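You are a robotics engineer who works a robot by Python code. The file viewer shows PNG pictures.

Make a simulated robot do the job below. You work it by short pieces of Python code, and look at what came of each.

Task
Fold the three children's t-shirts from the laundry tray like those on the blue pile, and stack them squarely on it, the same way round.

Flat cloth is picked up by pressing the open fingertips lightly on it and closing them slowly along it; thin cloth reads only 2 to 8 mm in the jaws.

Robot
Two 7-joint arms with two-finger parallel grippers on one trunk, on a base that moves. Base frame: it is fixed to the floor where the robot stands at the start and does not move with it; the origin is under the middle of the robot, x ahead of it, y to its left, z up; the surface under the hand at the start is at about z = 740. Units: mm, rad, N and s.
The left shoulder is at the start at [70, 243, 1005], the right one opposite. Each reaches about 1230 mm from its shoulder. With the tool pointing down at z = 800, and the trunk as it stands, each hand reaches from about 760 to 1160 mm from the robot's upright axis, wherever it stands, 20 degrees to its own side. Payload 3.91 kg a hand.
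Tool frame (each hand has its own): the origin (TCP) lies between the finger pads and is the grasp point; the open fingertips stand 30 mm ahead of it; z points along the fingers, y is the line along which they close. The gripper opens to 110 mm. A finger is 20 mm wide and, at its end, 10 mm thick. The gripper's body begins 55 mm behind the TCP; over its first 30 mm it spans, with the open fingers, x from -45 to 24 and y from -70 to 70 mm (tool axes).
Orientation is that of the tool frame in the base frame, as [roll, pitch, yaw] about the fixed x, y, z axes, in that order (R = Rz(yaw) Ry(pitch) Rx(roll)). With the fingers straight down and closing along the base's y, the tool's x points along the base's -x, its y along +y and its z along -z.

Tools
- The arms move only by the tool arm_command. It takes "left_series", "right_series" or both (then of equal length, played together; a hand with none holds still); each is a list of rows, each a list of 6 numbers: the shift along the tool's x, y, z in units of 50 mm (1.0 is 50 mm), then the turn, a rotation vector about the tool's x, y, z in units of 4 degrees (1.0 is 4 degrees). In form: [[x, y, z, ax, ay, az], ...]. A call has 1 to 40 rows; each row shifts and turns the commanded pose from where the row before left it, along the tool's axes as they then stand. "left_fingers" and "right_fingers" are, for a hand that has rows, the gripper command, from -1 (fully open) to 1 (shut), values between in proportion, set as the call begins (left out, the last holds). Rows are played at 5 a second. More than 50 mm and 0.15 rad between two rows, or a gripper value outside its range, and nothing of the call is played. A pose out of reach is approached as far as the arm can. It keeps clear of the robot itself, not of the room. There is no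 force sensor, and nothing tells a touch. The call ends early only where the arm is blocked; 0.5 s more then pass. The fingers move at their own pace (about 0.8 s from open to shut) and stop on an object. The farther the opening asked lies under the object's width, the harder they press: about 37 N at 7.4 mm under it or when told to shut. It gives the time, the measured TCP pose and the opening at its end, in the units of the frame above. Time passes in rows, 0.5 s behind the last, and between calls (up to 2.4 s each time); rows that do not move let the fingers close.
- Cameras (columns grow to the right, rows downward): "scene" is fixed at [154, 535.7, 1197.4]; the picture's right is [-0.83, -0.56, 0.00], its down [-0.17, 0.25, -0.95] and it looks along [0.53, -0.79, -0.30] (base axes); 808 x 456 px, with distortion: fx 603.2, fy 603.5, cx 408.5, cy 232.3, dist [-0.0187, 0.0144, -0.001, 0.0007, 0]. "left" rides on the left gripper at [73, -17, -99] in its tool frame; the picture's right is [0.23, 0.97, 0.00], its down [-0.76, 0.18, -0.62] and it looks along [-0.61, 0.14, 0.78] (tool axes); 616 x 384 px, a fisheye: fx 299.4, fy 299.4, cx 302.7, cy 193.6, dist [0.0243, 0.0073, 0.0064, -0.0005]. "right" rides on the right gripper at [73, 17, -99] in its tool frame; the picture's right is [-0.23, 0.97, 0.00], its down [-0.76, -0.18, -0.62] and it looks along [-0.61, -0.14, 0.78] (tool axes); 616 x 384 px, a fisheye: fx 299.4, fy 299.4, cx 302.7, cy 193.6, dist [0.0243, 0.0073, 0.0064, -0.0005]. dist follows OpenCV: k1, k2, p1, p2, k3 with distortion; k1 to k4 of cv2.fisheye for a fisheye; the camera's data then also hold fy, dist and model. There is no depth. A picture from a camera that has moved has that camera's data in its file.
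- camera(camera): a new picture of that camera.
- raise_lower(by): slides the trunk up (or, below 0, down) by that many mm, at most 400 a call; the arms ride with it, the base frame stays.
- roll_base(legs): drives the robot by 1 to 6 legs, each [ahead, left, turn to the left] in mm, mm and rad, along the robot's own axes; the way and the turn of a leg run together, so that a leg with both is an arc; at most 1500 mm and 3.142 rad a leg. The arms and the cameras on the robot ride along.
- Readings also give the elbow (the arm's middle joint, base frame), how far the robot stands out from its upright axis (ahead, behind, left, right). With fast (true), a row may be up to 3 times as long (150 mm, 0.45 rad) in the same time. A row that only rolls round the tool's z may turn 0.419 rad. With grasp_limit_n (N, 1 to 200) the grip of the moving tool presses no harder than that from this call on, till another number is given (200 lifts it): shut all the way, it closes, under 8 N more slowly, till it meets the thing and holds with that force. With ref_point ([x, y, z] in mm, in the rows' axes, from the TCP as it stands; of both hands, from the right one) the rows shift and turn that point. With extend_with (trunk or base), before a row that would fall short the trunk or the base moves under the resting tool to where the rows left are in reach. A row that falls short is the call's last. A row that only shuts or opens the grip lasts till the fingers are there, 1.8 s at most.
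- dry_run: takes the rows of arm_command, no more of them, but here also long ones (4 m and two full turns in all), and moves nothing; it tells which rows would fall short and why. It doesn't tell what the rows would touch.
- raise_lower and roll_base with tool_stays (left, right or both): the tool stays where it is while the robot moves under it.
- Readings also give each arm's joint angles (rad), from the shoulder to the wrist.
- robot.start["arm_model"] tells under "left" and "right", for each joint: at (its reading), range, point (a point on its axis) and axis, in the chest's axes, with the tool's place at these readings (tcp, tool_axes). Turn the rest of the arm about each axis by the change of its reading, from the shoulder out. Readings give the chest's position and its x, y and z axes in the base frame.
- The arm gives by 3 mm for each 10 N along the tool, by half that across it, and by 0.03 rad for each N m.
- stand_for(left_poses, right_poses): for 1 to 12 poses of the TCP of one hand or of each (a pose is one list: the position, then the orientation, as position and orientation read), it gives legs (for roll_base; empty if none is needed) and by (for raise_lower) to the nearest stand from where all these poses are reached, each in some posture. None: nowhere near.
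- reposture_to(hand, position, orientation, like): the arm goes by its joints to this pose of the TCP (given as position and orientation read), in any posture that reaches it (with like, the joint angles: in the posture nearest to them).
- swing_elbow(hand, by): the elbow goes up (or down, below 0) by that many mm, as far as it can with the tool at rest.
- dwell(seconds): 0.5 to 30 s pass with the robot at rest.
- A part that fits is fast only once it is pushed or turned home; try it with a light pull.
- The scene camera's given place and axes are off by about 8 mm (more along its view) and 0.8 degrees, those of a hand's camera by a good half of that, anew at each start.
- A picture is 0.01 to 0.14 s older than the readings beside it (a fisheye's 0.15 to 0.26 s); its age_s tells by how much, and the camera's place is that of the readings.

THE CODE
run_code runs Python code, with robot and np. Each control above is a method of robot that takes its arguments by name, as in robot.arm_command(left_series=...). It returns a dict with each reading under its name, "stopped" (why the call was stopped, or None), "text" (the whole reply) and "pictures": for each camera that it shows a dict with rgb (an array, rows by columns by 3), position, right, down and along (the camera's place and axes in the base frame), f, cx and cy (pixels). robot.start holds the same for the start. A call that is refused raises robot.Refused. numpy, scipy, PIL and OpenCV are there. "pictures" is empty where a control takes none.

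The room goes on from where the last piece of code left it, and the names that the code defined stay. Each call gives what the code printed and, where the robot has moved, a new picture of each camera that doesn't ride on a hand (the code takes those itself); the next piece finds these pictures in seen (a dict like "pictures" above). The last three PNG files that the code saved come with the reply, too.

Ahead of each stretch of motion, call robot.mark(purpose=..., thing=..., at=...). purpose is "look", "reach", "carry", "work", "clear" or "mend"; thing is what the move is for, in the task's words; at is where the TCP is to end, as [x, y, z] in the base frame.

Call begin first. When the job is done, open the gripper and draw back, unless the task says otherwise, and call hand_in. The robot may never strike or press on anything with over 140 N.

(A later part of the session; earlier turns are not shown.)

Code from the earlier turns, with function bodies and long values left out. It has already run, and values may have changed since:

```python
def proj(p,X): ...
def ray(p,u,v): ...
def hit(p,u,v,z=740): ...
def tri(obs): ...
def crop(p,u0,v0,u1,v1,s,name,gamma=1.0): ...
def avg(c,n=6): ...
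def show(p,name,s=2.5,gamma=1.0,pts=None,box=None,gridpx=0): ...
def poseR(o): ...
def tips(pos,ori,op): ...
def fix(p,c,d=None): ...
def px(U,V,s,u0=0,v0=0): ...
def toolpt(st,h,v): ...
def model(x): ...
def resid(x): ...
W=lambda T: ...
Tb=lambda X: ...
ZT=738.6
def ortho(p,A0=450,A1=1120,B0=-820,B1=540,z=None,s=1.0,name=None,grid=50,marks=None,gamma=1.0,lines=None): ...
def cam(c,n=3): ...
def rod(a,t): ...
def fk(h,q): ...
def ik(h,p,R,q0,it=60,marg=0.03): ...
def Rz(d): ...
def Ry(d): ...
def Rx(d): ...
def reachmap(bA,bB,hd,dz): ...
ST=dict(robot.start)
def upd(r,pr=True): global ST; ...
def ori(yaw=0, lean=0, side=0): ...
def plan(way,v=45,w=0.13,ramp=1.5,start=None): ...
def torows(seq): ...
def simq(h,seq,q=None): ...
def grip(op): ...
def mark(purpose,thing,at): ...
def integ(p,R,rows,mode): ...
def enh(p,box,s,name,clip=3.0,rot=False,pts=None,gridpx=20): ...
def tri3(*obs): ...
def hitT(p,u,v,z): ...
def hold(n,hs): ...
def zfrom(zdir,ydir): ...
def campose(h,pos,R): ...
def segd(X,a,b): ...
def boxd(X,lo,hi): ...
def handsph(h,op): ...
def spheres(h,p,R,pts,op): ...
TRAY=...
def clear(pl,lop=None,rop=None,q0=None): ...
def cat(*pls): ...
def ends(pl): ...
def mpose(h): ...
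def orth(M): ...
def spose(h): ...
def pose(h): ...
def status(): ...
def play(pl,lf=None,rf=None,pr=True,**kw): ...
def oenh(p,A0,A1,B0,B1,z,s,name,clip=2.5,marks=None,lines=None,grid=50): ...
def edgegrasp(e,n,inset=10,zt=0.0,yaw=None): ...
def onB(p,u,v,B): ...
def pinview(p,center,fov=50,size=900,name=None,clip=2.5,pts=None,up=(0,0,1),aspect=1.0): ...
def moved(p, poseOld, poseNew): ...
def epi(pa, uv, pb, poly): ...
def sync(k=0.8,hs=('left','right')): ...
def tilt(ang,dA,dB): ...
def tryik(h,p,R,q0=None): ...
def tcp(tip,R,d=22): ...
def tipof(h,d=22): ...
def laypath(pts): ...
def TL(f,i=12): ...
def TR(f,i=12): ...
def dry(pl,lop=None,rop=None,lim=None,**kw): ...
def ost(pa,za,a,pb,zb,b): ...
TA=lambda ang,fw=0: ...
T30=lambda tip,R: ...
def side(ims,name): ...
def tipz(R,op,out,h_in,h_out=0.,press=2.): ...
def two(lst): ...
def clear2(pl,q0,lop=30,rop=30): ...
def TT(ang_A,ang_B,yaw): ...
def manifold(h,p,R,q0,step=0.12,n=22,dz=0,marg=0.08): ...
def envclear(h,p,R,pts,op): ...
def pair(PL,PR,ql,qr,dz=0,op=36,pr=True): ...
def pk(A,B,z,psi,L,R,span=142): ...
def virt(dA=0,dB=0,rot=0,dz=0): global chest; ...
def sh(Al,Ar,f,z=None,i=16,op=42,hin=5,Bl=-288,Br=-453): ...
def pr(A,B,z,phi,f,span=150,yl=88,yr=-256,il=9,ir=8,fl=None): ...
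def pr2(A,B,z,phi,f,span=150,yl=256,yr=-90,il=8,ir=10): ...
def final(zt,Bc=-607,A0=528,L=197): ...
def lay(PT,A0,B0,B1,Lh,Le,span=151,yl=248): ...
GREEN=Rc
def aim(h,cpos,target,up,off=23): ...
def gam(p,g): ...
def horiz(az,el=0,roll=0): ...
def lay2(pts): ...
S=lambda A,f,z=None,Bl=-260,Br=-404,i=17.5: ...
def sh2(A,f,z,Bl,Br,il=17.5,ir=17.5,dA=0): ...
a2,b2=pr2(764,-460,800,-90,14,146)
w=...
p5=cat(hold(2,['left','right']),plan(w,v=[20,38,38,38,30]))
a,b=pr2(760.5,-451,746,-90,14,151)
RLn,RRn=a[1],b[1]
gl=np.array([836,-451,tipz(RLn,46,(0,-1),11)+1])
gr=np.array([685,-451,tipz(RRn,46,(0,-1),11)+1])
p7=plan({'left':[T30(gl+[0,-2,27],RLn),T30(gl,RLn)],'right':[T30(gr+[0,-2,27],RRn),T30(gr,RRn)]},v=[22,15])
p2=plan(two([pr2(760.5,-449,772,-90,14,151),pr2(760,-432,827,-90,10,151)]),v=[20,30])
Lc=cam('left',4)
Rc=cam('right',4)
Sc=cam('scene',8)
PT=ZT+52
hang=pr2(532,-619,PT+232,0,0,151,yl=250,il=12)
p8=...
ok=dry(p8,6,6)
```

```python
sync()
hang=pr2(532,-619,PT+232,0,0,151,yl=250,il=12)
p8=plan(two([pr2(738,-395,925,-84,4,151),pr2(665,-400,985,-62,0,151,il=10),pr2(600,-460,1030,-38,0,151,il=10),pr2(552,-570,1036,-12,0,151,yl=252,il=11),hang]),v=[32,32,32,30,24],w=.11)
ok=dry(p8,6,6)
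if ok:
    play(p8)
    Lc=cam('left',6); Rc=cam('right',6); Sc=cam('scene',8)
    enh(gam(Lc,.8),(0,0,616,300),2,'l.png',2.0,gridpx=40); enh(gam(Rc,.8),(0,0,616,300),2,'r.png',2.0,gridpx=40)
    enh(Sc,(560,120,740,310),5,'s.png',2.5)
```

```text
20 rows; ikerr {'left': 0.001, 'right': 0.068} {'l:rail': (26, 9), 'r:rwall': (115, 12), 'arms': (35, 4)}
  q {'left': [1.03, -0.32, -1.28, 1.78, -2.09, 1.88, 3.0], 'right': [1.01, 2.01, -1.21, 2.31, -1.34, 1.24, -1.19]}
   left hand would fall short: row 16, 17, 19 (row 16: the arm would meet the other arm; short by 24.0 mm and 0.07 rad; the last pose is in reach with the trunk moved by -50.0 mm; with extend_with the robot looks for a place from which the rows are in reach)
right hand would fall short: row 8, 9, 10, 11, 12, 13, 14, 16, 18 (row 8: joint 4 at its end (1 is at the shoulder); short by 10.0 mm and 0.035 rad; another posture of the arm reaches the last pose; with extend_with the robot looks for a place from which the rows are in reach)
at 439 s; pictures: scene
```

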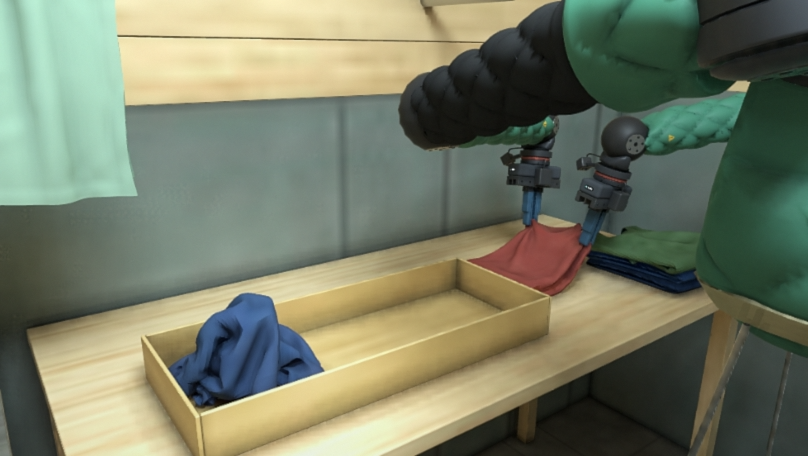

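```python
import io,contextlib
def quiet(f,*a,**k):
    with contextlib.redirect_stdout(io.StringIO()) as s: r=f(*a,**k)
    return r,s.getvalue()
def shirtclear(pl,L=216,ph=55):
    m=1e9
    for (pa,Ra),(pb,Rb) in list(zip(pl['left'],pl['right']))[4:-3]:
        a=pa+30*Ra[:,2]; b=pb+30*Rb[:,2]; c=(a+b)/2; u=(a-b)/np.linalg.norm(a-b)
        X=np.array([c+s*u-[0,0,L] for s in np.linspace(-100,100,9)])
        d=boxd(X,[521,-708,738],[757,-503,ZT+ph]); 
        m=min(m,d.min(),min(boxd(X,*t).min() for t in TRAY))
    return m
res=[]
for P1,P2,P3 in [((742,-405,925,-82),(700,-430,978,-52),(650,-490,1020,-26)),((742,-405,925,-82),(690,-440,985,-50),(640,-510,1025,-24)),
                 ((742,-405,925,-80),(690,-420,975,-45),(635,-480,1022,-20)),((742,-410,925,-82),(695,-455,992,-55),(640,-530,1028,-28)),((742,-405,925,-80),(685,-430,982,-46),(630,-500,1025,-20))]:
    pl=plan(two([pr2(*P1,4,151),pr2(*P2,0,151,il=10),pr2(*P3,0,151,il=10),pr2(575,-590,1032,-8,0,151,yl=252,il=11),hang]),v=[32,32,32,30,24],w=.11)
    ok,s=quiet(dry,pl,6,6); print(P2,ok,round(shirtclear(pl)),s.split('\n')[0],s.split('\n')[2][:90]); res.append((ok,pl))
```

```text
(700, -430, 978, -52) False 0 22 rows; ikerr {'left': 0.001, 'right': 0.001} {'l:rail': (23, 11), 'r:rwall': (114, 14), 'arms': (34, 6)}    every row is in reach
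(690, -440, 985, -50) True 0 21 rows; ikerr {'left': 0.001, 'right': 0.001} {'l:rail': (25, 11), 'r:rwall': (114, 14), 'arms': (33, 6)}    every row is in reach
(690, -420, 975, -45) True 0 22 rows; ikerr {'left': 0.001, 'right': 0.001} {'l:rail': (32, 11), 'r:rwall': (114, 15), 'arms': (33, 6)}    every row is in reach
(695, -455, 992, -55) False 0 20 rows; ikerr {'left': 0.001, 'right': 0.001} {'l:rail': (19, 10), 'r:rwall': (114, 12), 'arms': (34, 5)}    every row is in reach
(685, -430, 982, -46) True 0 22 rows; ikerr {'left': 0.001, 'right': 0.001} {'l:rail': (29, 11), 'r:rwall': (114, 15), 'arms': (33, 6)}    every row is in reach
at 439 s; pictures: scene
```

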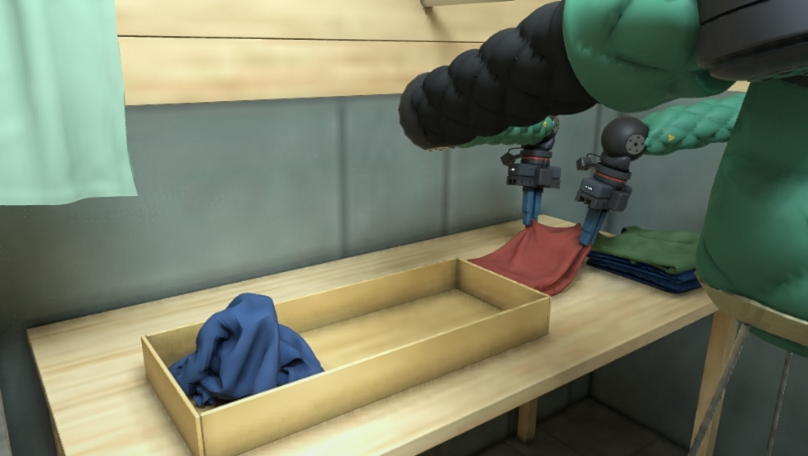

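```python
res=[]
for P1,P2,P3,P4 in [((742,-385,925,-80),(690,-365,972,-42),(635,-410,1020,-14),(575,-540,1034,-4)),((742,-385,925,-80),(685,-370,975,-42),(630,-425,1024,-14),(572,-555,1034,-4)),((742,-385,925,-80),(690,-375,972,-40),(640,-415,1020,-12),(580,-550,1034,-3))]:
    pl=plan(two([pr2(*P1,4,151),pr2(*P2,0,151,il=10),pr2(*P3,0,151,il=10,yl=254),pr2(*P4,0,151,yl=252,il=11),hang]),v=[32,32,32,30,24],w=.11)
    ok,s=quiet(dry,pl,6,6); sc=shirtclear(pl); print(P2,ok,round(sc),s.split('\n')[0],s.split('\n')[2][:190]); res.append((ok and sc>5,pl))
good=[pl for ok,pl in res if ok]
if good:
    play(good[0])
    Lc=cam('left',6); Rc=cam('right',6); Sc=cam('scene',8)
    enh(gam(Lc,.8),(0,0,616,300),2,'l.png',2.0,gridpx=40); enh(gam(Rc,.8),(0,0,616,300),2,'r.png',2.0,gridpx=40)
    enh(Sc,(560,120,740,310),5,'s.png',2.5)
```

```text
(690, -365, 972, -42) True 8 25 rows; ikerr {'left': 0.001, 'right': 0.001} {'l:rail': (38, 12), 'l:towel': (119, 12), 'r:rwall': (114, 18), 'arms': (34, 6)}    every row is in reach
(685, -370, 975, -42) True 8 25 rows; ikerr {'left': 0.001, 'right': 0.001} {'l:rail': (37, 12), 'r:rwall': (114, 18), 'arms': (34, 6)}    every row is in reach
(690, -375, 972, -40) True 5 25 rows; ikerr {'left': 0.001, 'right': 0.001} {'l:rail': (39, 12), 'r:rwall': (114, 19), 'arms': (33, 6)}    every row is in reach
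t 444.7 stopped None
  left [ 532.4 -537.3 1054.8] dev [ 0.4 -0.   2.9] [ 0.1  0.  -0.1] open 5.6 elbow [ 608.  -51. 1020.] q [ 1.06 -0.31 -1.29  1.79 -2.07  1.87  3.02]
  right [ 530.8 -697.5 1052. ] dev [-1.2  2.2 -0.1] [ 0.3  0.1 -0.2] open 3.5 elbow [  68. -893. 1352.] q [ 1.11  2.   -1.27  2.32 -1.35  1.28 -1.18]
at 445 s; pictures: scene, l.png, r.png, s.png
```

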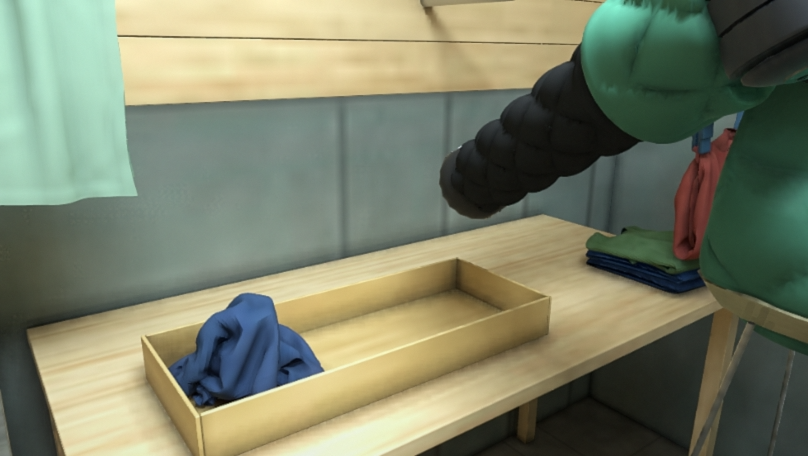

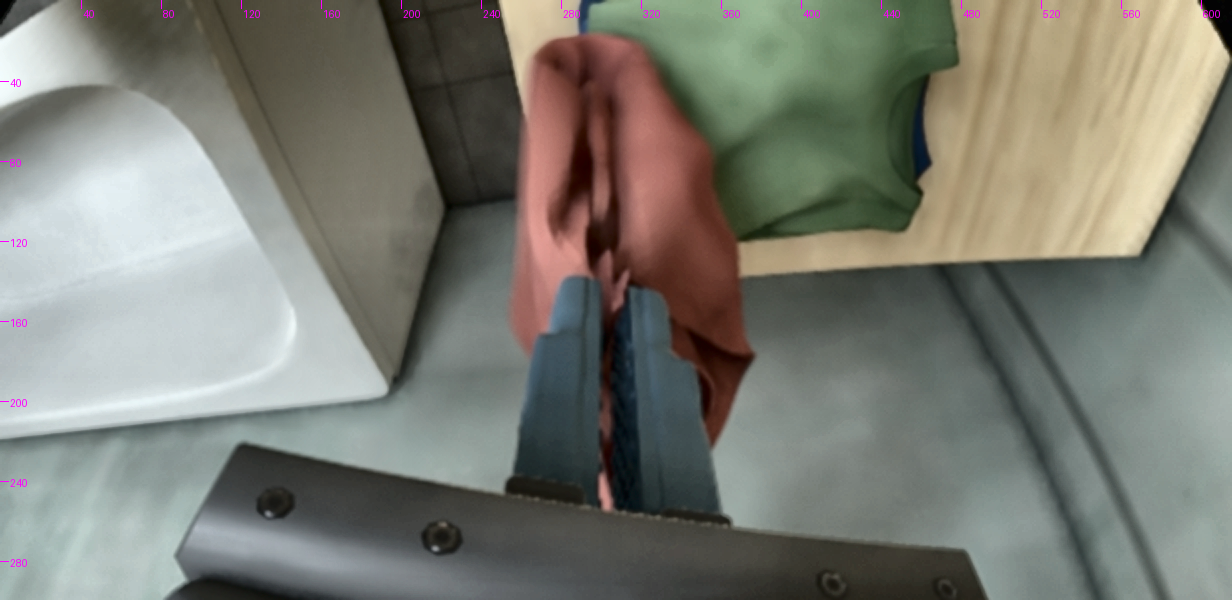

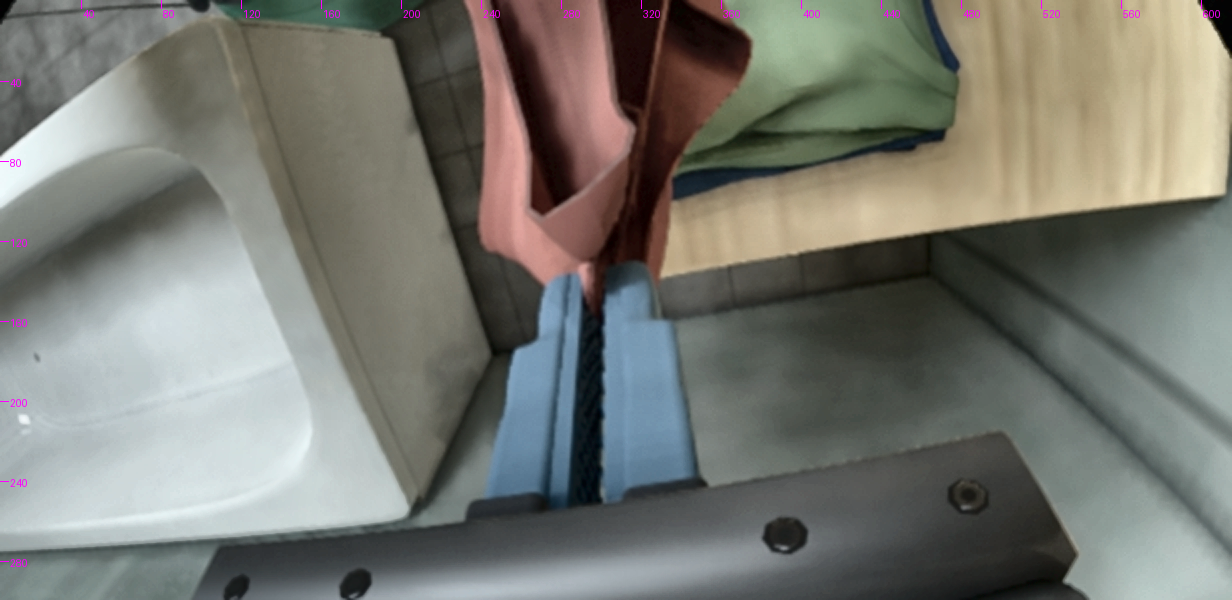

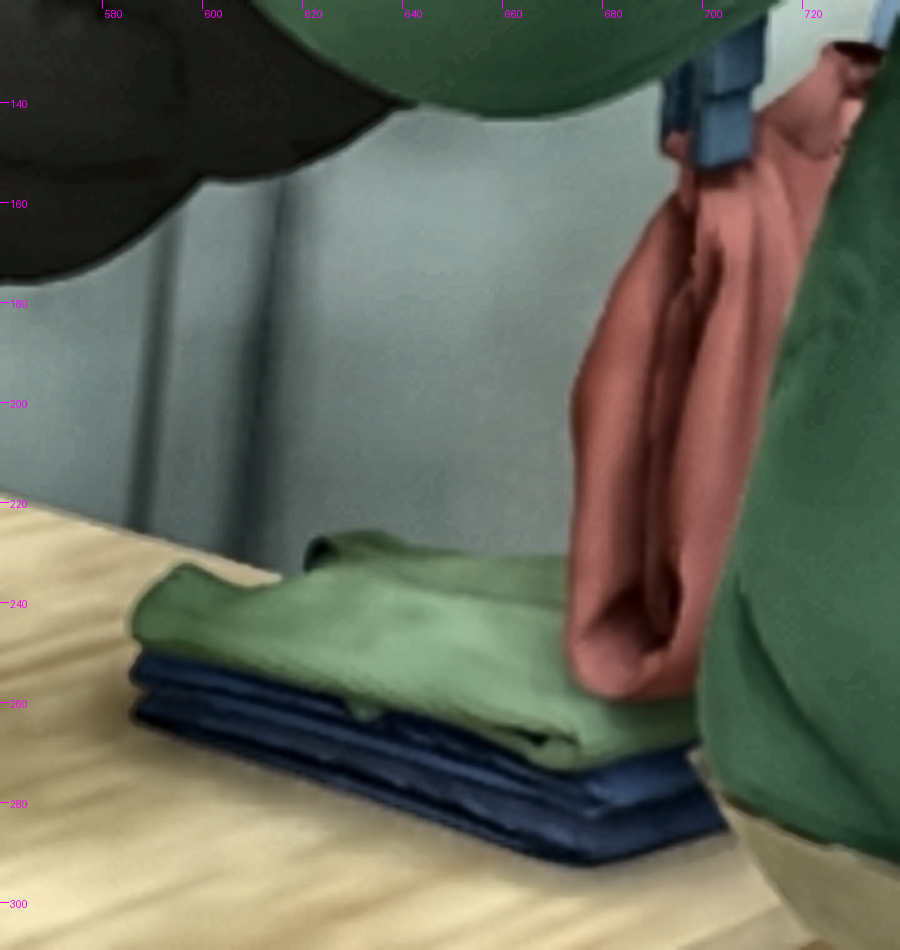

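```python
print('red bottom left',tri3((Lc,293,17),(Sc,684,258)))
for z in(60,70,80): print(z,[hitT(Lc,u,v,ZT+z).round(0).tolist() for u,v in((293,17),(268,27),(322,23))])
print('green L',[hitT(Lc,u,v,ZT+52).round(0).tolist() for u,v in((478,31),(476,3),(461,97),(452,115),(370,119))])
print('green R',[hitT(Rc,u,v,ZT+52).round(0).tolist() for u,v in((478,35),(475,64),(340,85))],'blue',[hitT(Rc,u,v,ZT+10).round(0).tolist() for u,v in((472,69),(337,98))])
box=[(521,-519),(521,-709),(752,-701),(752,-509),(521,-519)]
side([oenh(GREEN,480,800,-760,-460,52,2,None,lines=[box]),oenh(Lc,480,800,-760,-460,52,2,None,lines=[box])],'o.png')
```

```text
red bottom left (array([ 527.8, -533.6,  819.5]), array([0.5, 0.5]))
60 [[526.0, -540.0, 799.0], [497.0, -548.0, 799.0], [557.0, -551.0, 799.0]]
70 [[527.0, -537.0, 809.0], [498.0, -544.0, 809.0], [557.0, -548.0, 809.0]]
80 [[527.0, -534.0, 819.0], [500.0, -541.0, 819.0], [557.0, -545.0, 819.0]]
green L [[756.0, -569.0, 791.0], [746.0, -532.0, 791.0], [751.0, -671.0, 791.0], [743.0, -704.0, 791.0], [614.0, -702.0, 791.0]]
green R [[754.0, -662.0, 791.0], [746.0, -699.0, 791.0], [565.0, -701.0, 791.0]] blue [[762.0, -712.0, 749.0], [559.0, -724.0, 749.0]]
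at 445 s; pictures: o.png
```

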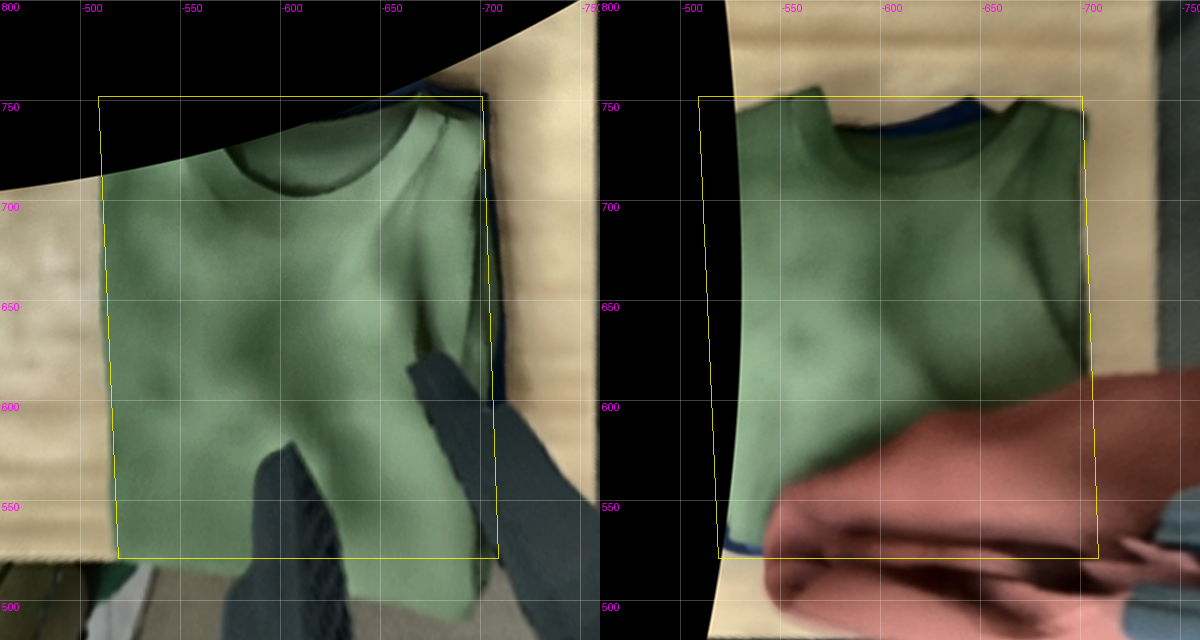

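```python
sync()
PT=ZT+54
p9=plan(two(lay(PT,543,-610,-609,196,190,span=151)),v=[18,28,28,24,16]); ok=dry(p9,6,6)
if ok:
    play(p9)
    Lc=cam('left',4); Rc=cam('right',4); Sc=cam('scene',8)
    enh(Sc,(560,180,720,310),7,'s.png',2.5)
    enh(gam(Lc,.8),(0,0,616,300),2,'l.png',2.0,gridpx=40); enh(gam(Rc,.8),(0,0,616,300),2,'r.png',2.0,gridpx=40)
```

```text
15 rows; ikerr {'left': 0.001, 'right': 0.001} {'l:pile': (0, 15), 'r:rwall': (110, 6), 'r:pile': (0, 15), 'arms': (37, 3)}
  q {'left': [0.96, -0.35, -1.18, 0.93, -1.76, 1.75, 2.36], 'right': [1.0, 1.26, -1.34, 1.55, -1.36, 1.75, -1.21]}
   every row is in reach
t 449.1 stopped None
  left [ 747.6 -525.5  839.4] dev [-2.1  0.6  0.5] [-0.  -0.1  0.2] open 5.5 elbow [589. -48. 996.] q [ 1.01 -0.31 -1.27  0.99 -1.66  1.69  2.41]
  right [ 750.2 -690.3  839.9] dev [0.5 0.6 0.9] [-0.2 -0.4  0.1] open 3.5 elbow [ 397. -866. 1165.] q [ 1.    1.29 -1.33  1.59 -1.36  1.74 -1.2 ]
at 449 s; pictures: scene, s.png, l.png, r.png
```

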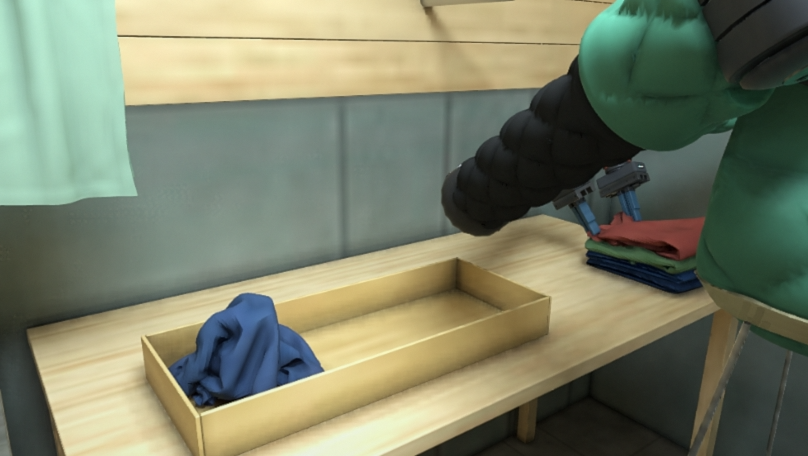

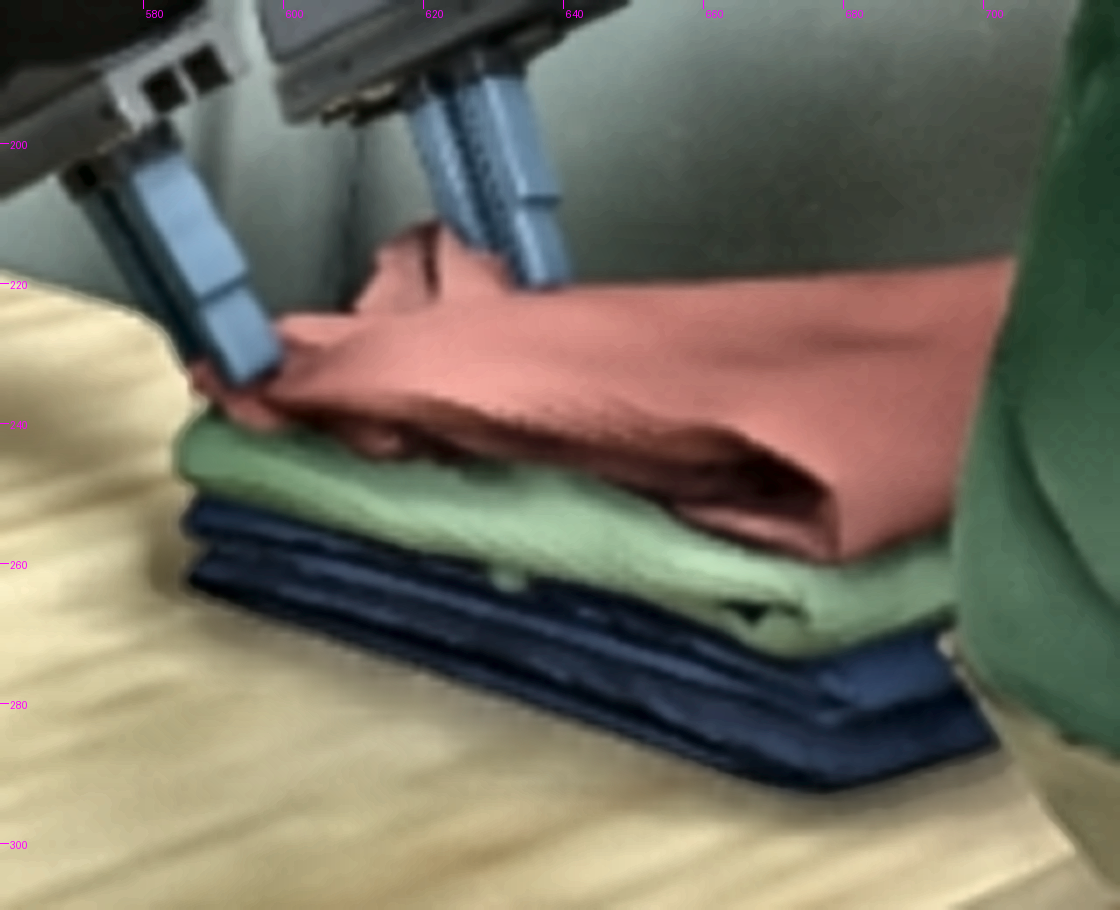

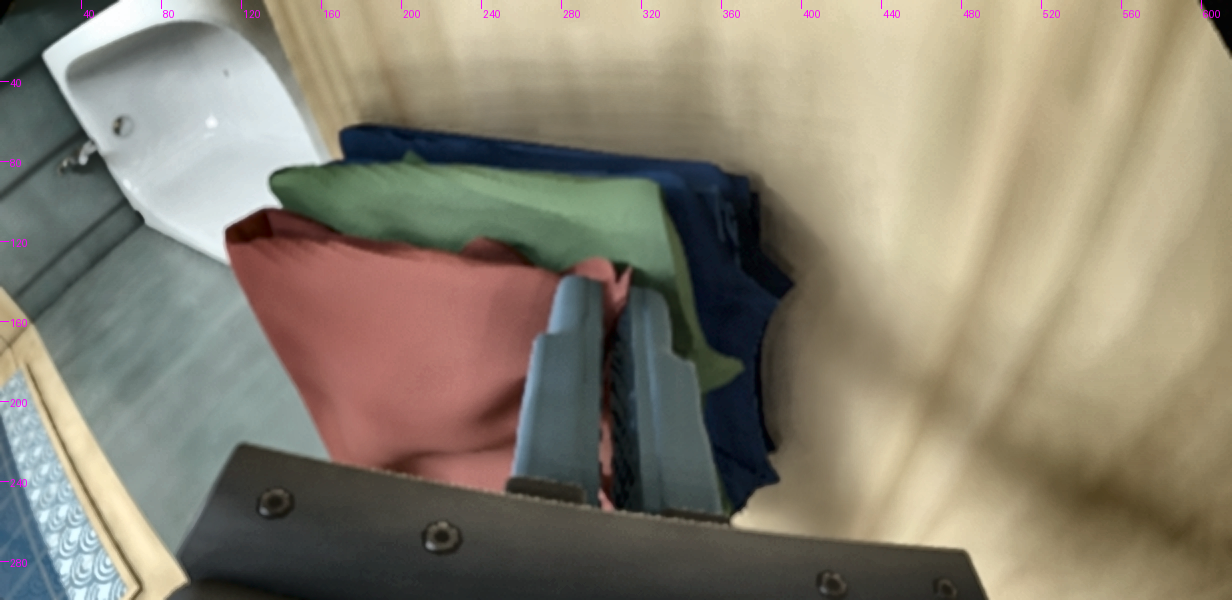

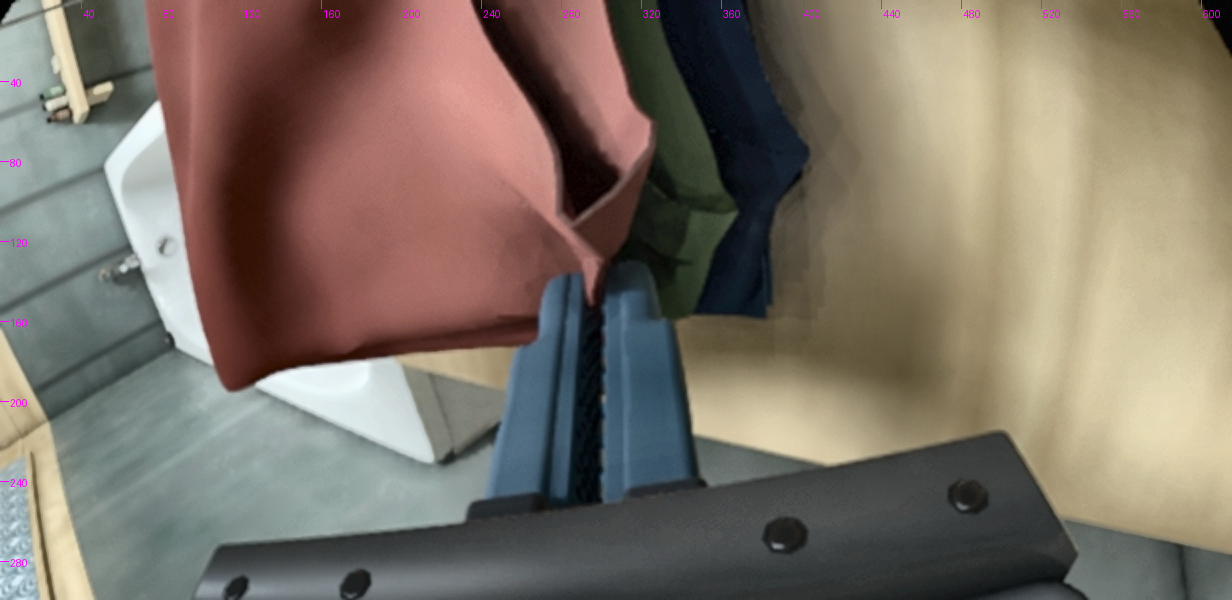

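```python
print('red NL bottom',tri3((Lc,136,104),(Sc,679,259)),'top',tri3((Lc,112,116),(Sc,678,248.5)))
print('green NL',tri3((Lc,135,91),(Sc,675,268)),'blue NL',tri3((Lc,169,68),(Sc,679,289)))
print('blue FL',tri3((Lc,374,88),(Sc,586.5,262)),'green FL',tri3((Lc,327,90),(Sc,584.5,246)))
for z in(85,95,105): print(z,'red NR',hitT(Rc,115,194,ZT+z).round(0),'mid',hitT(Rc,73,5,ZT+z).round(0), 'L',hitT(Lc,164,228,ZT+z).round(0))
print('S top edge far',[onB(Sc,u,v,-700) for u,v in((700,217),(660,219))])
print('blue tips',[hitT(Lc,u,v,ZT+25).round(0).tolist() for u,v in((396,142),(388,240))],hitT(Rc,404,77,ZT+25).round(0),'green tips',hitT(Lc,371,183,ZT+48).round(0),hitT(Rc,368,105,ZT+48).round(0))
print('blue FR',hitT(Rc,383,157,ZT+22).round(0))
```

```text
red NL bottom (array([ 540. , -537. ,  811.9]), array([1.3, 1.3])) top (array([ 541.2, -530.3,  836.2]), array([0.5, 0.5]))
green NL (array([ 537.3, -525.1,  801.1]), array([3.5, 3.5])) blue NL (array([ 527.1, -531.1,  756.1]), array([0.2, 0.2]))
blue FL (array([ 741.8, -525.2,  749.2]), array([0.4, 0.4])) green FL (array([ 735.6, -503.6,  792.7]), array([0.1, 0.1]))
85 red NR [ 359. -780.  824.] mid [ 479. -530.  824.] L [ 283. -916.  824.]
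95 red NR [ 406. -765.  834.] mid [ 514. -541.  834.] L [ 350. -852.  834.]
105 red NR [ 454. -750.  844.] mid [ 549. -552.  844.] L [ 418. -789.  844.]
S top edge far [array([ 591.944, -700.   ,  860.6  ]), array([ 681.948, -700.   ,  835.014])]
blue tips [[763.0, -550.0, 764.0], [767.0, -664.0, 764.0]] [ 771. -662.  764.] green tips [ 757. -568.  787.] [ 759. -672.  787.]
blue FR [ 753. -713.  761.]
at 449 s; pictures: none, as the robot has not moved
```

```python
sync()
p0=plan(two([pr2(735,-614,PT+20,0,34,154,yl=252,il=12)]),v=10)
a,b=pr2(755,-614,PT+42,0,32,154,yl=252,il=12)
w={'left':[a,T30([760,-490,895],TT(-12,-10,235)),T30([720,-380,930],TT(0,-4,190))],'right':[b,T30([750,-685,905],TT(-14,8,-100)),T30([600,-650,930],TT(-4,2,-170))]}
p5=cat({h:[p0[h][-1]]*3 for h in p0},plan(w,v=[18,38,38],start=ends(p0))); assert dry(cat(p0,p5),28,28)
play(p0)
mark('clear','red t-shirt on the blue pile',T30([600,-650,930],TT(-4,2,-170))[0])
play(p5,lf=28,rf=28)
PILEH=100
Lc=cam('left',4); Rc=cam('right',6); Sc=cam('scene',8); SP0=Sc; RP0=Rc
enh(Sc,(560,180,720,310),7,'s.png',2.5); enh(gam(Rc,.8),(0,0,616,300),2,'r.png',2.0,gridpx=40)
enh(gam(Lc,.8),(0,0,616,300),2,'l.png',2.0,gridpx=40)
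```

```text
21 rows; ikerr {'left': 0.001, 'right': 0.001} {'l:rail': (95, 19), 'l:pile': (-5, 1), 'r:rwall': (113, 21), 'r:pile': (-5, 1), 'arms': (38, 2)}
  q {'left': [1.25, 0.03, -1.44, 1.69, -1.88, 1.64, 1.7], 'right': [1.03, 1.71, -1.31, 2.25, -1.62, 1.35, 0.47]}
   every row is in reach
t 449.9 stopped None
  left [ 752.8 -531.8  836.8] dev [ 1.1 -0.7 -0.1] [ 0.1  0.  -0. ] open 5.5 elbow [ 594.  -60. 1000.] q [ 1.01 -0.33 -1.27  0.96 -1.66  1.68  2.4 ]
  right [ 753.6 -695.2  837.1] dev [1.9 0.7 0.1] [0.2 0.1 0.1] open 3.5 elbow [ 398. -865. 1162.] q [ 1.    1.29 -1.33  1.57 -1.36  1.75 -1.21]
t 454.5 stopped None
  left [ 720.9 -378.   959.9] dev [ 0.9 -0.1 -0. ] [-0.1  0.1  0.1] open 28.6 elbow [ 661.  132. 1089.] q [ 1.26  0.03 -1.44  1.7  -1.87  1.64  1.71]
  right [ 604.4 -652.6  962.2] dev [ 2.3 -1.5  2.3] [ 0.   0.2 -0.2] open 27.7 elbow [ 201. -915. 1291.] q [ 0.98  1.73 -1.25  2.26 -1.61  1.34  0.46]
at 454 s; pictures: scene, s.png, r.png, l.png
```

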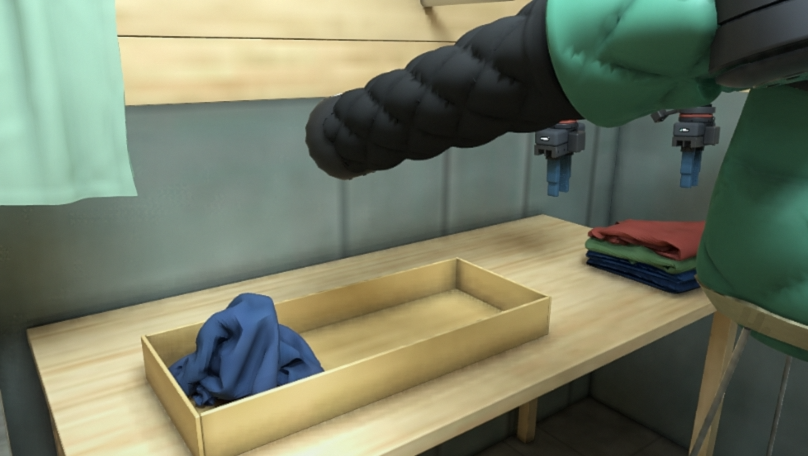

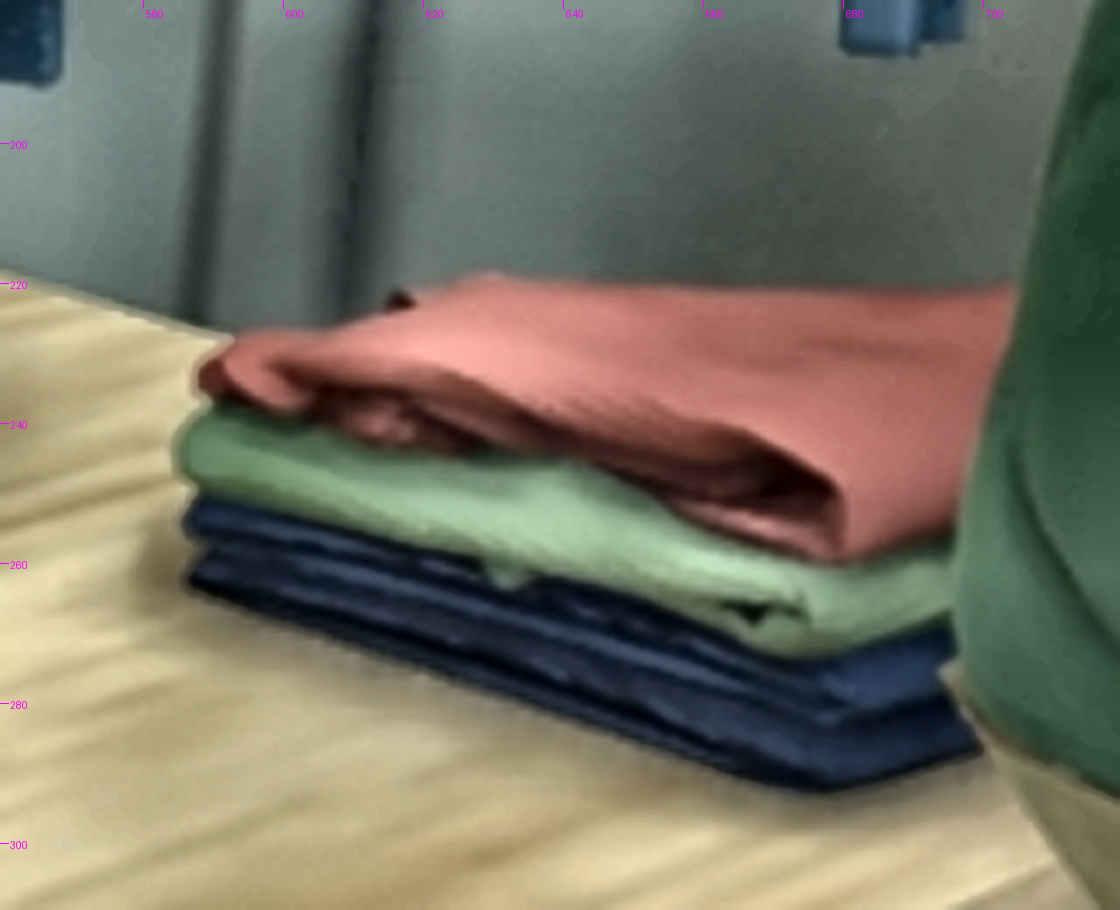

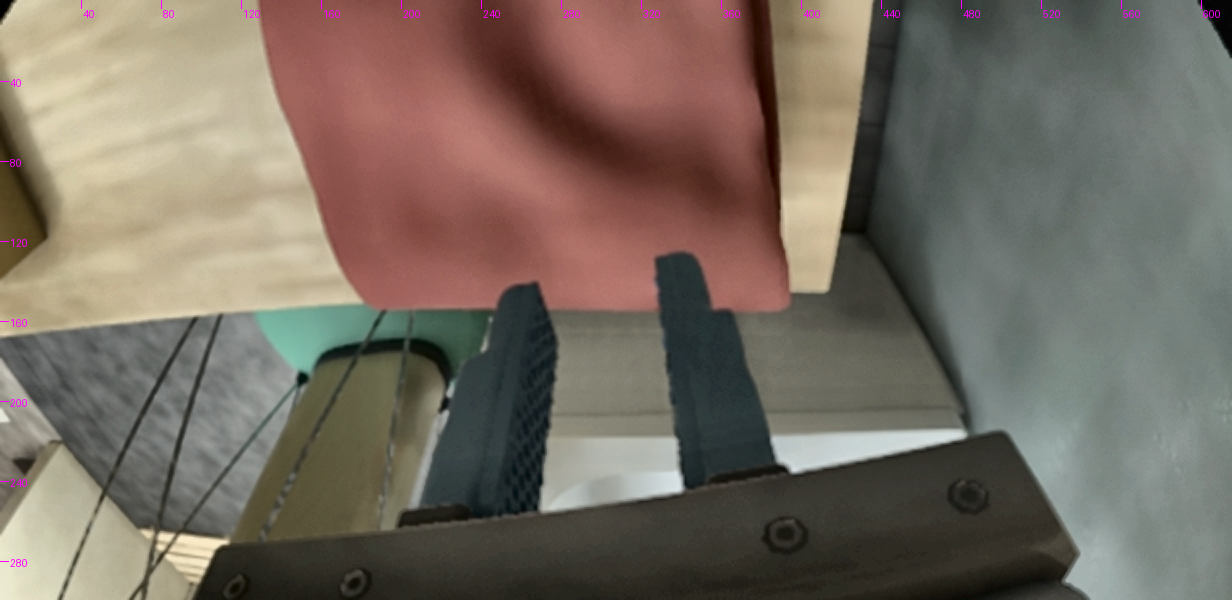

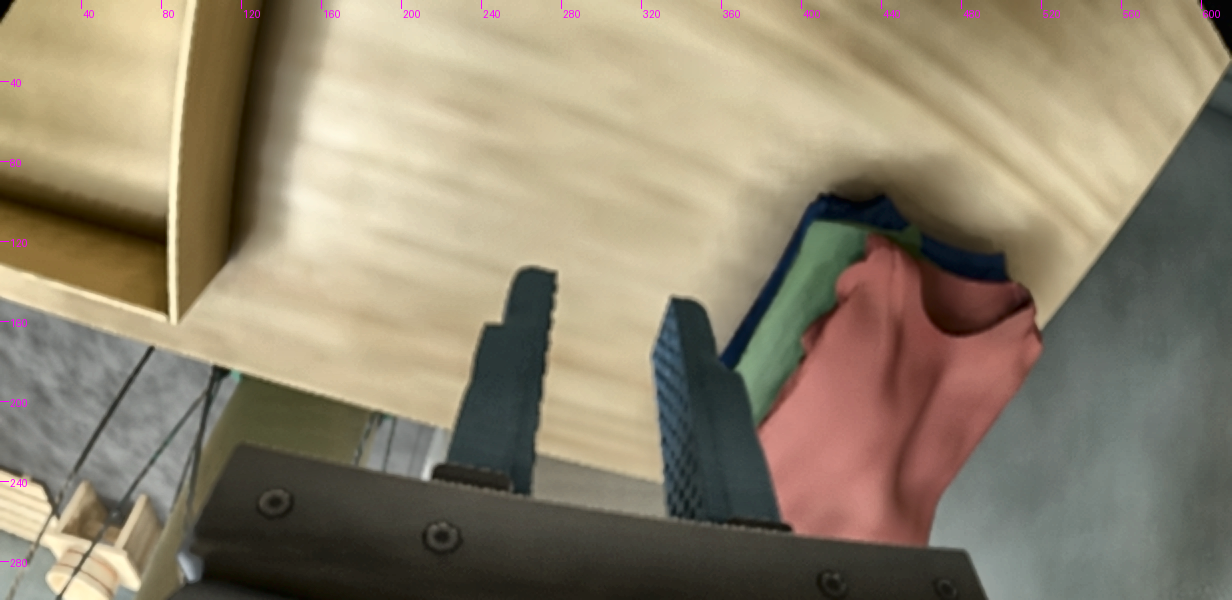

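```python
box=[(521,-519),(521,-709),(752,-701),(752,-509),(521,-519)]
side([oenh(Rc,480,800,-760,-460,100,2,None,lines=[box]),oenh(Lc,480,800,-760,-460,75,2,None,lines=[box])],'o.png')
print(tri3((Rc,186,153),(Sc,678,249)),[hitT(Rc,393,153,ZT+z).round(0) for z in(90,105,120)])
print('L collar',tri3((Lc,457,121),(Sc,599,228)),'FL',tri3((Lc,436,116),(Sc,588,233)),'R collar',tri3((Lc,506,140),(Sc,616,222)))
```

```text
(array([ 538.5, -533. ,  835.3]), array([3.8, 3.8])) [array([ 522., -729.,  829.]), array([ 533., -725.,  844.]), array([ 544., -720.,  859.])]
L collar (array([ 746.3, -551. ,  817.5]), array([9.6, 9.6])) FL (array([ 744.5, -519.8,  815.7]), array([2.7, 2.7])) R collar (array([ 757.6, -632.2,  814.5]), array([9.6, 9.6]))
at 454 s; pictures: o.png
```

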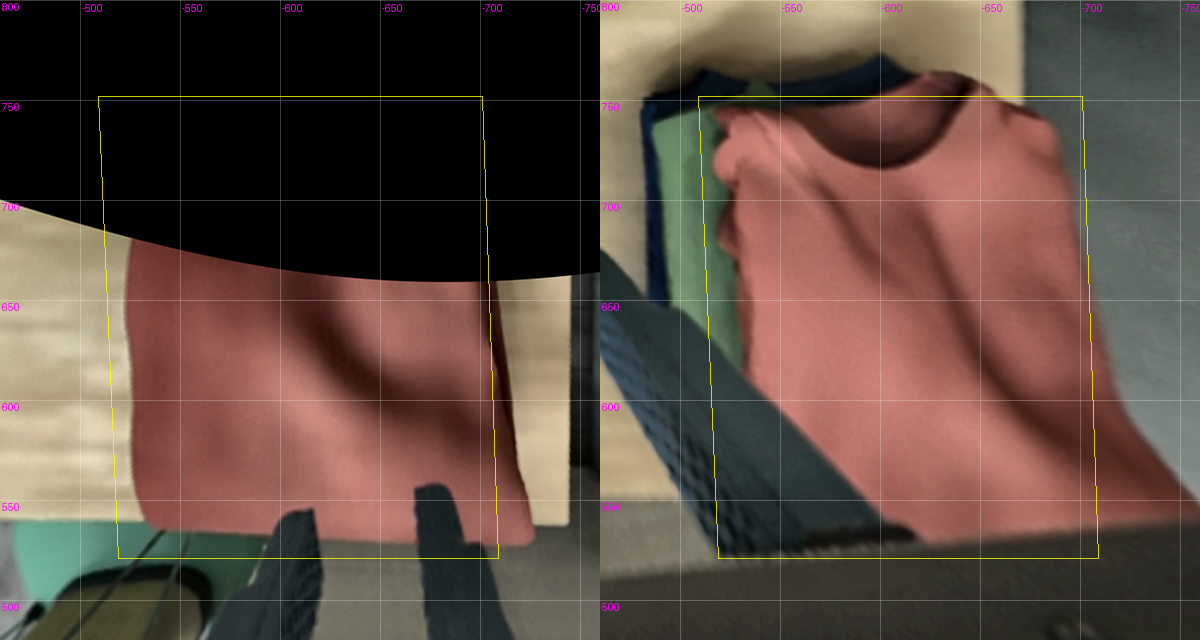

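```python
sync(hs=('right',))
Rp=ori(-177)
p=plan({'right':[T30([562,-668,880],Rp),T30([558,-671,835],Rp),T30([558,-671,ZT+55],Rp)]},v=[30,22,14]); assert dry(p,28,70)
mark('work','red t-shirt, pat its fold flat',T30([558,-671,ZT+55],Rp)[0])
play(p,rf=70)
R1=cam('right',4); S1=cam('scene',6)
p=plan({'right':[T30([559,-668,850],Rp),T30([560,-620,880],Rp)]},v=[25,30]); assert dry(p,28,70)
play(p)
R2=cam('right',4); S2=cam('scene',8)
side([enh(SP0,(630,200,720,300),5,None,2.5),enh(S1,(630,200,720,300),5,None,2.5),enh(S2,(630,200,720,300),5,None,2.5)],'s.png')
side([enh(gam(R1,.8),(100,0,520,260),1.6,None,2.0),enh(gam(R2,.8),(100,0,520,260),1.6,None,2.0)],'r.png')
```

```text
9 rows; ikerr {'left': 0.0, 'right': 0.001} {'r:rwall': (116, 9), 'r:pile': (-11, 8), 'r:tipZ': (55, 9)}
  q {'right': [0.85, 1.71, -1.47, 2.23, -1.9, 1.04, 0.66]}
   every row is in reach
t 456.6 stopped None
  left [ 720.4 -378.1  960.1] dev [ 0.4 -0.2  0.2] [-0.1  0.1  0.2] open 28.6 elbow [ 661.  132. 1089.] q [ 1.26  0.03 -1.44  1.7  -1.87  1.64  1.71]
  right [ 557.  -671.5  825.3] dev [-1.  -0.5  1.7] [ 0.3 -0.   0.2] open 69.8 elbow [ 209. -917. 1293.] q [ 0.82  1.73 -1.44  2.25 -1.9   1.02  0.65]
6 rows; ikerr {'left': 0.0, 'right': 0.001} {'r:rwall': (116, 1), 'r:pile': (-10, 1)}
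  q {'right': [0.89, 1.73, -1.32, 2.36, -1.81, 1.2, 0.73]}
   every row is in reach
t 458.5 stopped None
  left [ 720.9 -378.6  959.9] dev [ 0.9 -0.7 -0. ] [-0.1  0.1  0.2] open 28.6 elbow [ 660.  133. 1088.] q [ 1.26  0.03 -1.44  1.7  -1.87  1.65  1.72]
  right [ 561.  -619.3  909.7] dev [ 1.   0.7 -0.3] [-0.   0.1  0.2] open 70.3 elbow [ 200. -912. 1295.] q [ 0.87  1.75 -1.29  2.38 -1.81  1.2   0.73]
at 459 s; pictures: scene, s.png, r.png
```

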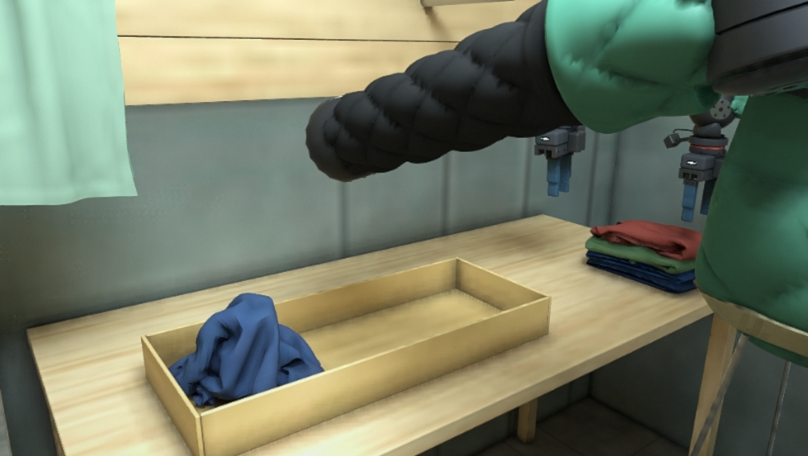

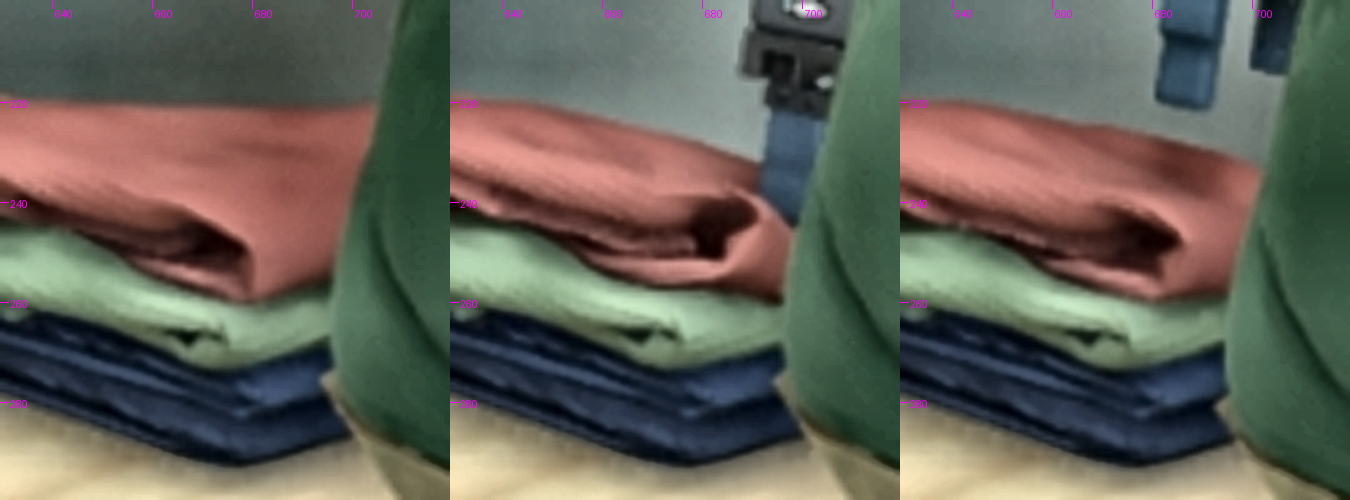

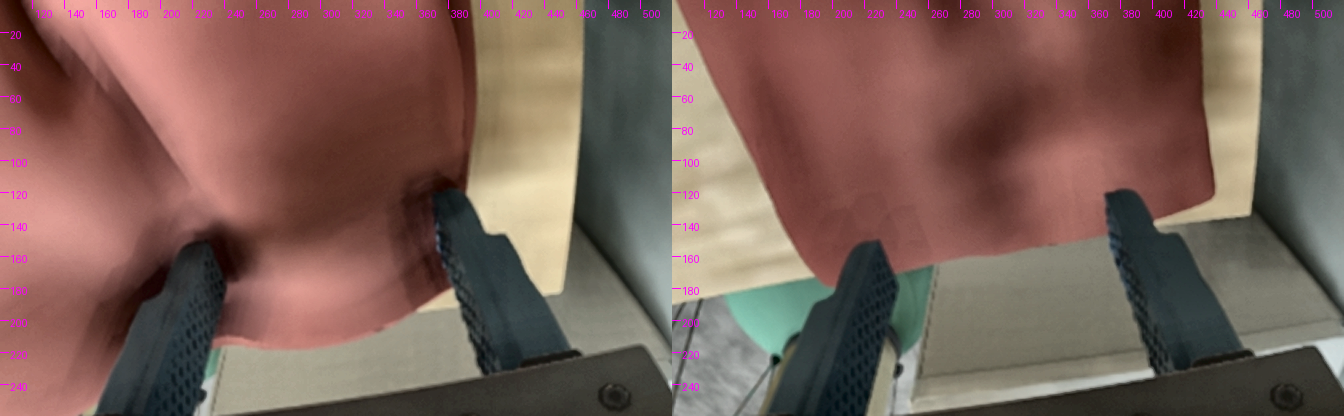

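```python
sync(hs=('right',))
Rp=ori(-177)
p=plan({'right':[T30([554,-583,860],Rp),T30([552,-581,830],Rp),T30([552,-581,ZT+52],Rp)]},v=[30,22,14]); assert dry(p,28,70)
mark('work','red t-shirt, pat its fold flat',T30([552,-581,ZT+52],Rp)[0])
play(p,rf=70)
R1=cam('right',4); S1=cam('scene',6)
p=plan({'right':[T30([555,-582,850],Rp),T30([620,-600,905],Rp)]},v=[25,30]); assert dry(p,28,70)
play(p)
R2=cam('right',4); S3=cam('scene',8); L2=cam('left',4)
side([enh(S1,(575,200,720,300),4.5,None,2.5),enh(S3,(575,200,720,300),4.5,None,2.5)],'s.png')
side([oenh(R2,480,800,-760,-460,85,2,None,lines=[box]),oenh(L2,480,800,-760,-460,75,2,None,lines=[box])],'o.png')
```

```text
8 rows; ikerr {'left': 0.0, 'right': 0.001} {'r:rwall': (116, 1), 'r:pile': (-11, 7), 'r:tipZ': (52, 8)}
  q {'right': [0.78, 1.61, -1.38, 2.34, -2.0, 1.14, 0.87]}
   every row is in reach
t 460.5 stopped None
  left [ 721.1 -378.1  959.7] dev [ 1.1 -0.1 -0.2] [-0.1  0.1  0.2] open 28.6 elbow [ 659.  136. 1092.] q [ 1.26  0.03 -1.45  1.7  -1.87  1.64  1.71]
  right [ 550.4 -578.6  825.8] dev [-1.6  2.4  5.2] [-0.2 -0.3  0.1] open 70.3 elbow [ 255. -911. 1249.] q [ 0.75  1.61 -1.36  2.35 -2.02  1.13  0.89]
7 rows; ikerr {'left': 0.0, 'right': 0.001} {'r:rwall': (117, 4), 'r:pile': (-11, 1)}
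  q {'right': [0.89, 1.62, -1.2, 2.29, -1.76, 1.32, 0.74]}
   every row is in reach
t 462.4 stopped None
  left [ 719.8 -378.3  958.5] dev [-0.2 -0.4 -1.4] [-0.1  0.1  0.2] open 28.6 elbow [ 662.  135. 1092.] q [ 1.26  0.03 -1.44  1.7  -1.87  1.64  1.72]
  right [ 621.4 -601.   936.8] dev [ 1.4 -1.   1.8] [-0.   0.1  0.2] open 70.3 elbow [ 249. -914. 1261.] q [ 0.86  1.63 -1.17  2.3  -1.76  1.32  0.74]
at 462 s; pictures: scene, s.png, o.png
```

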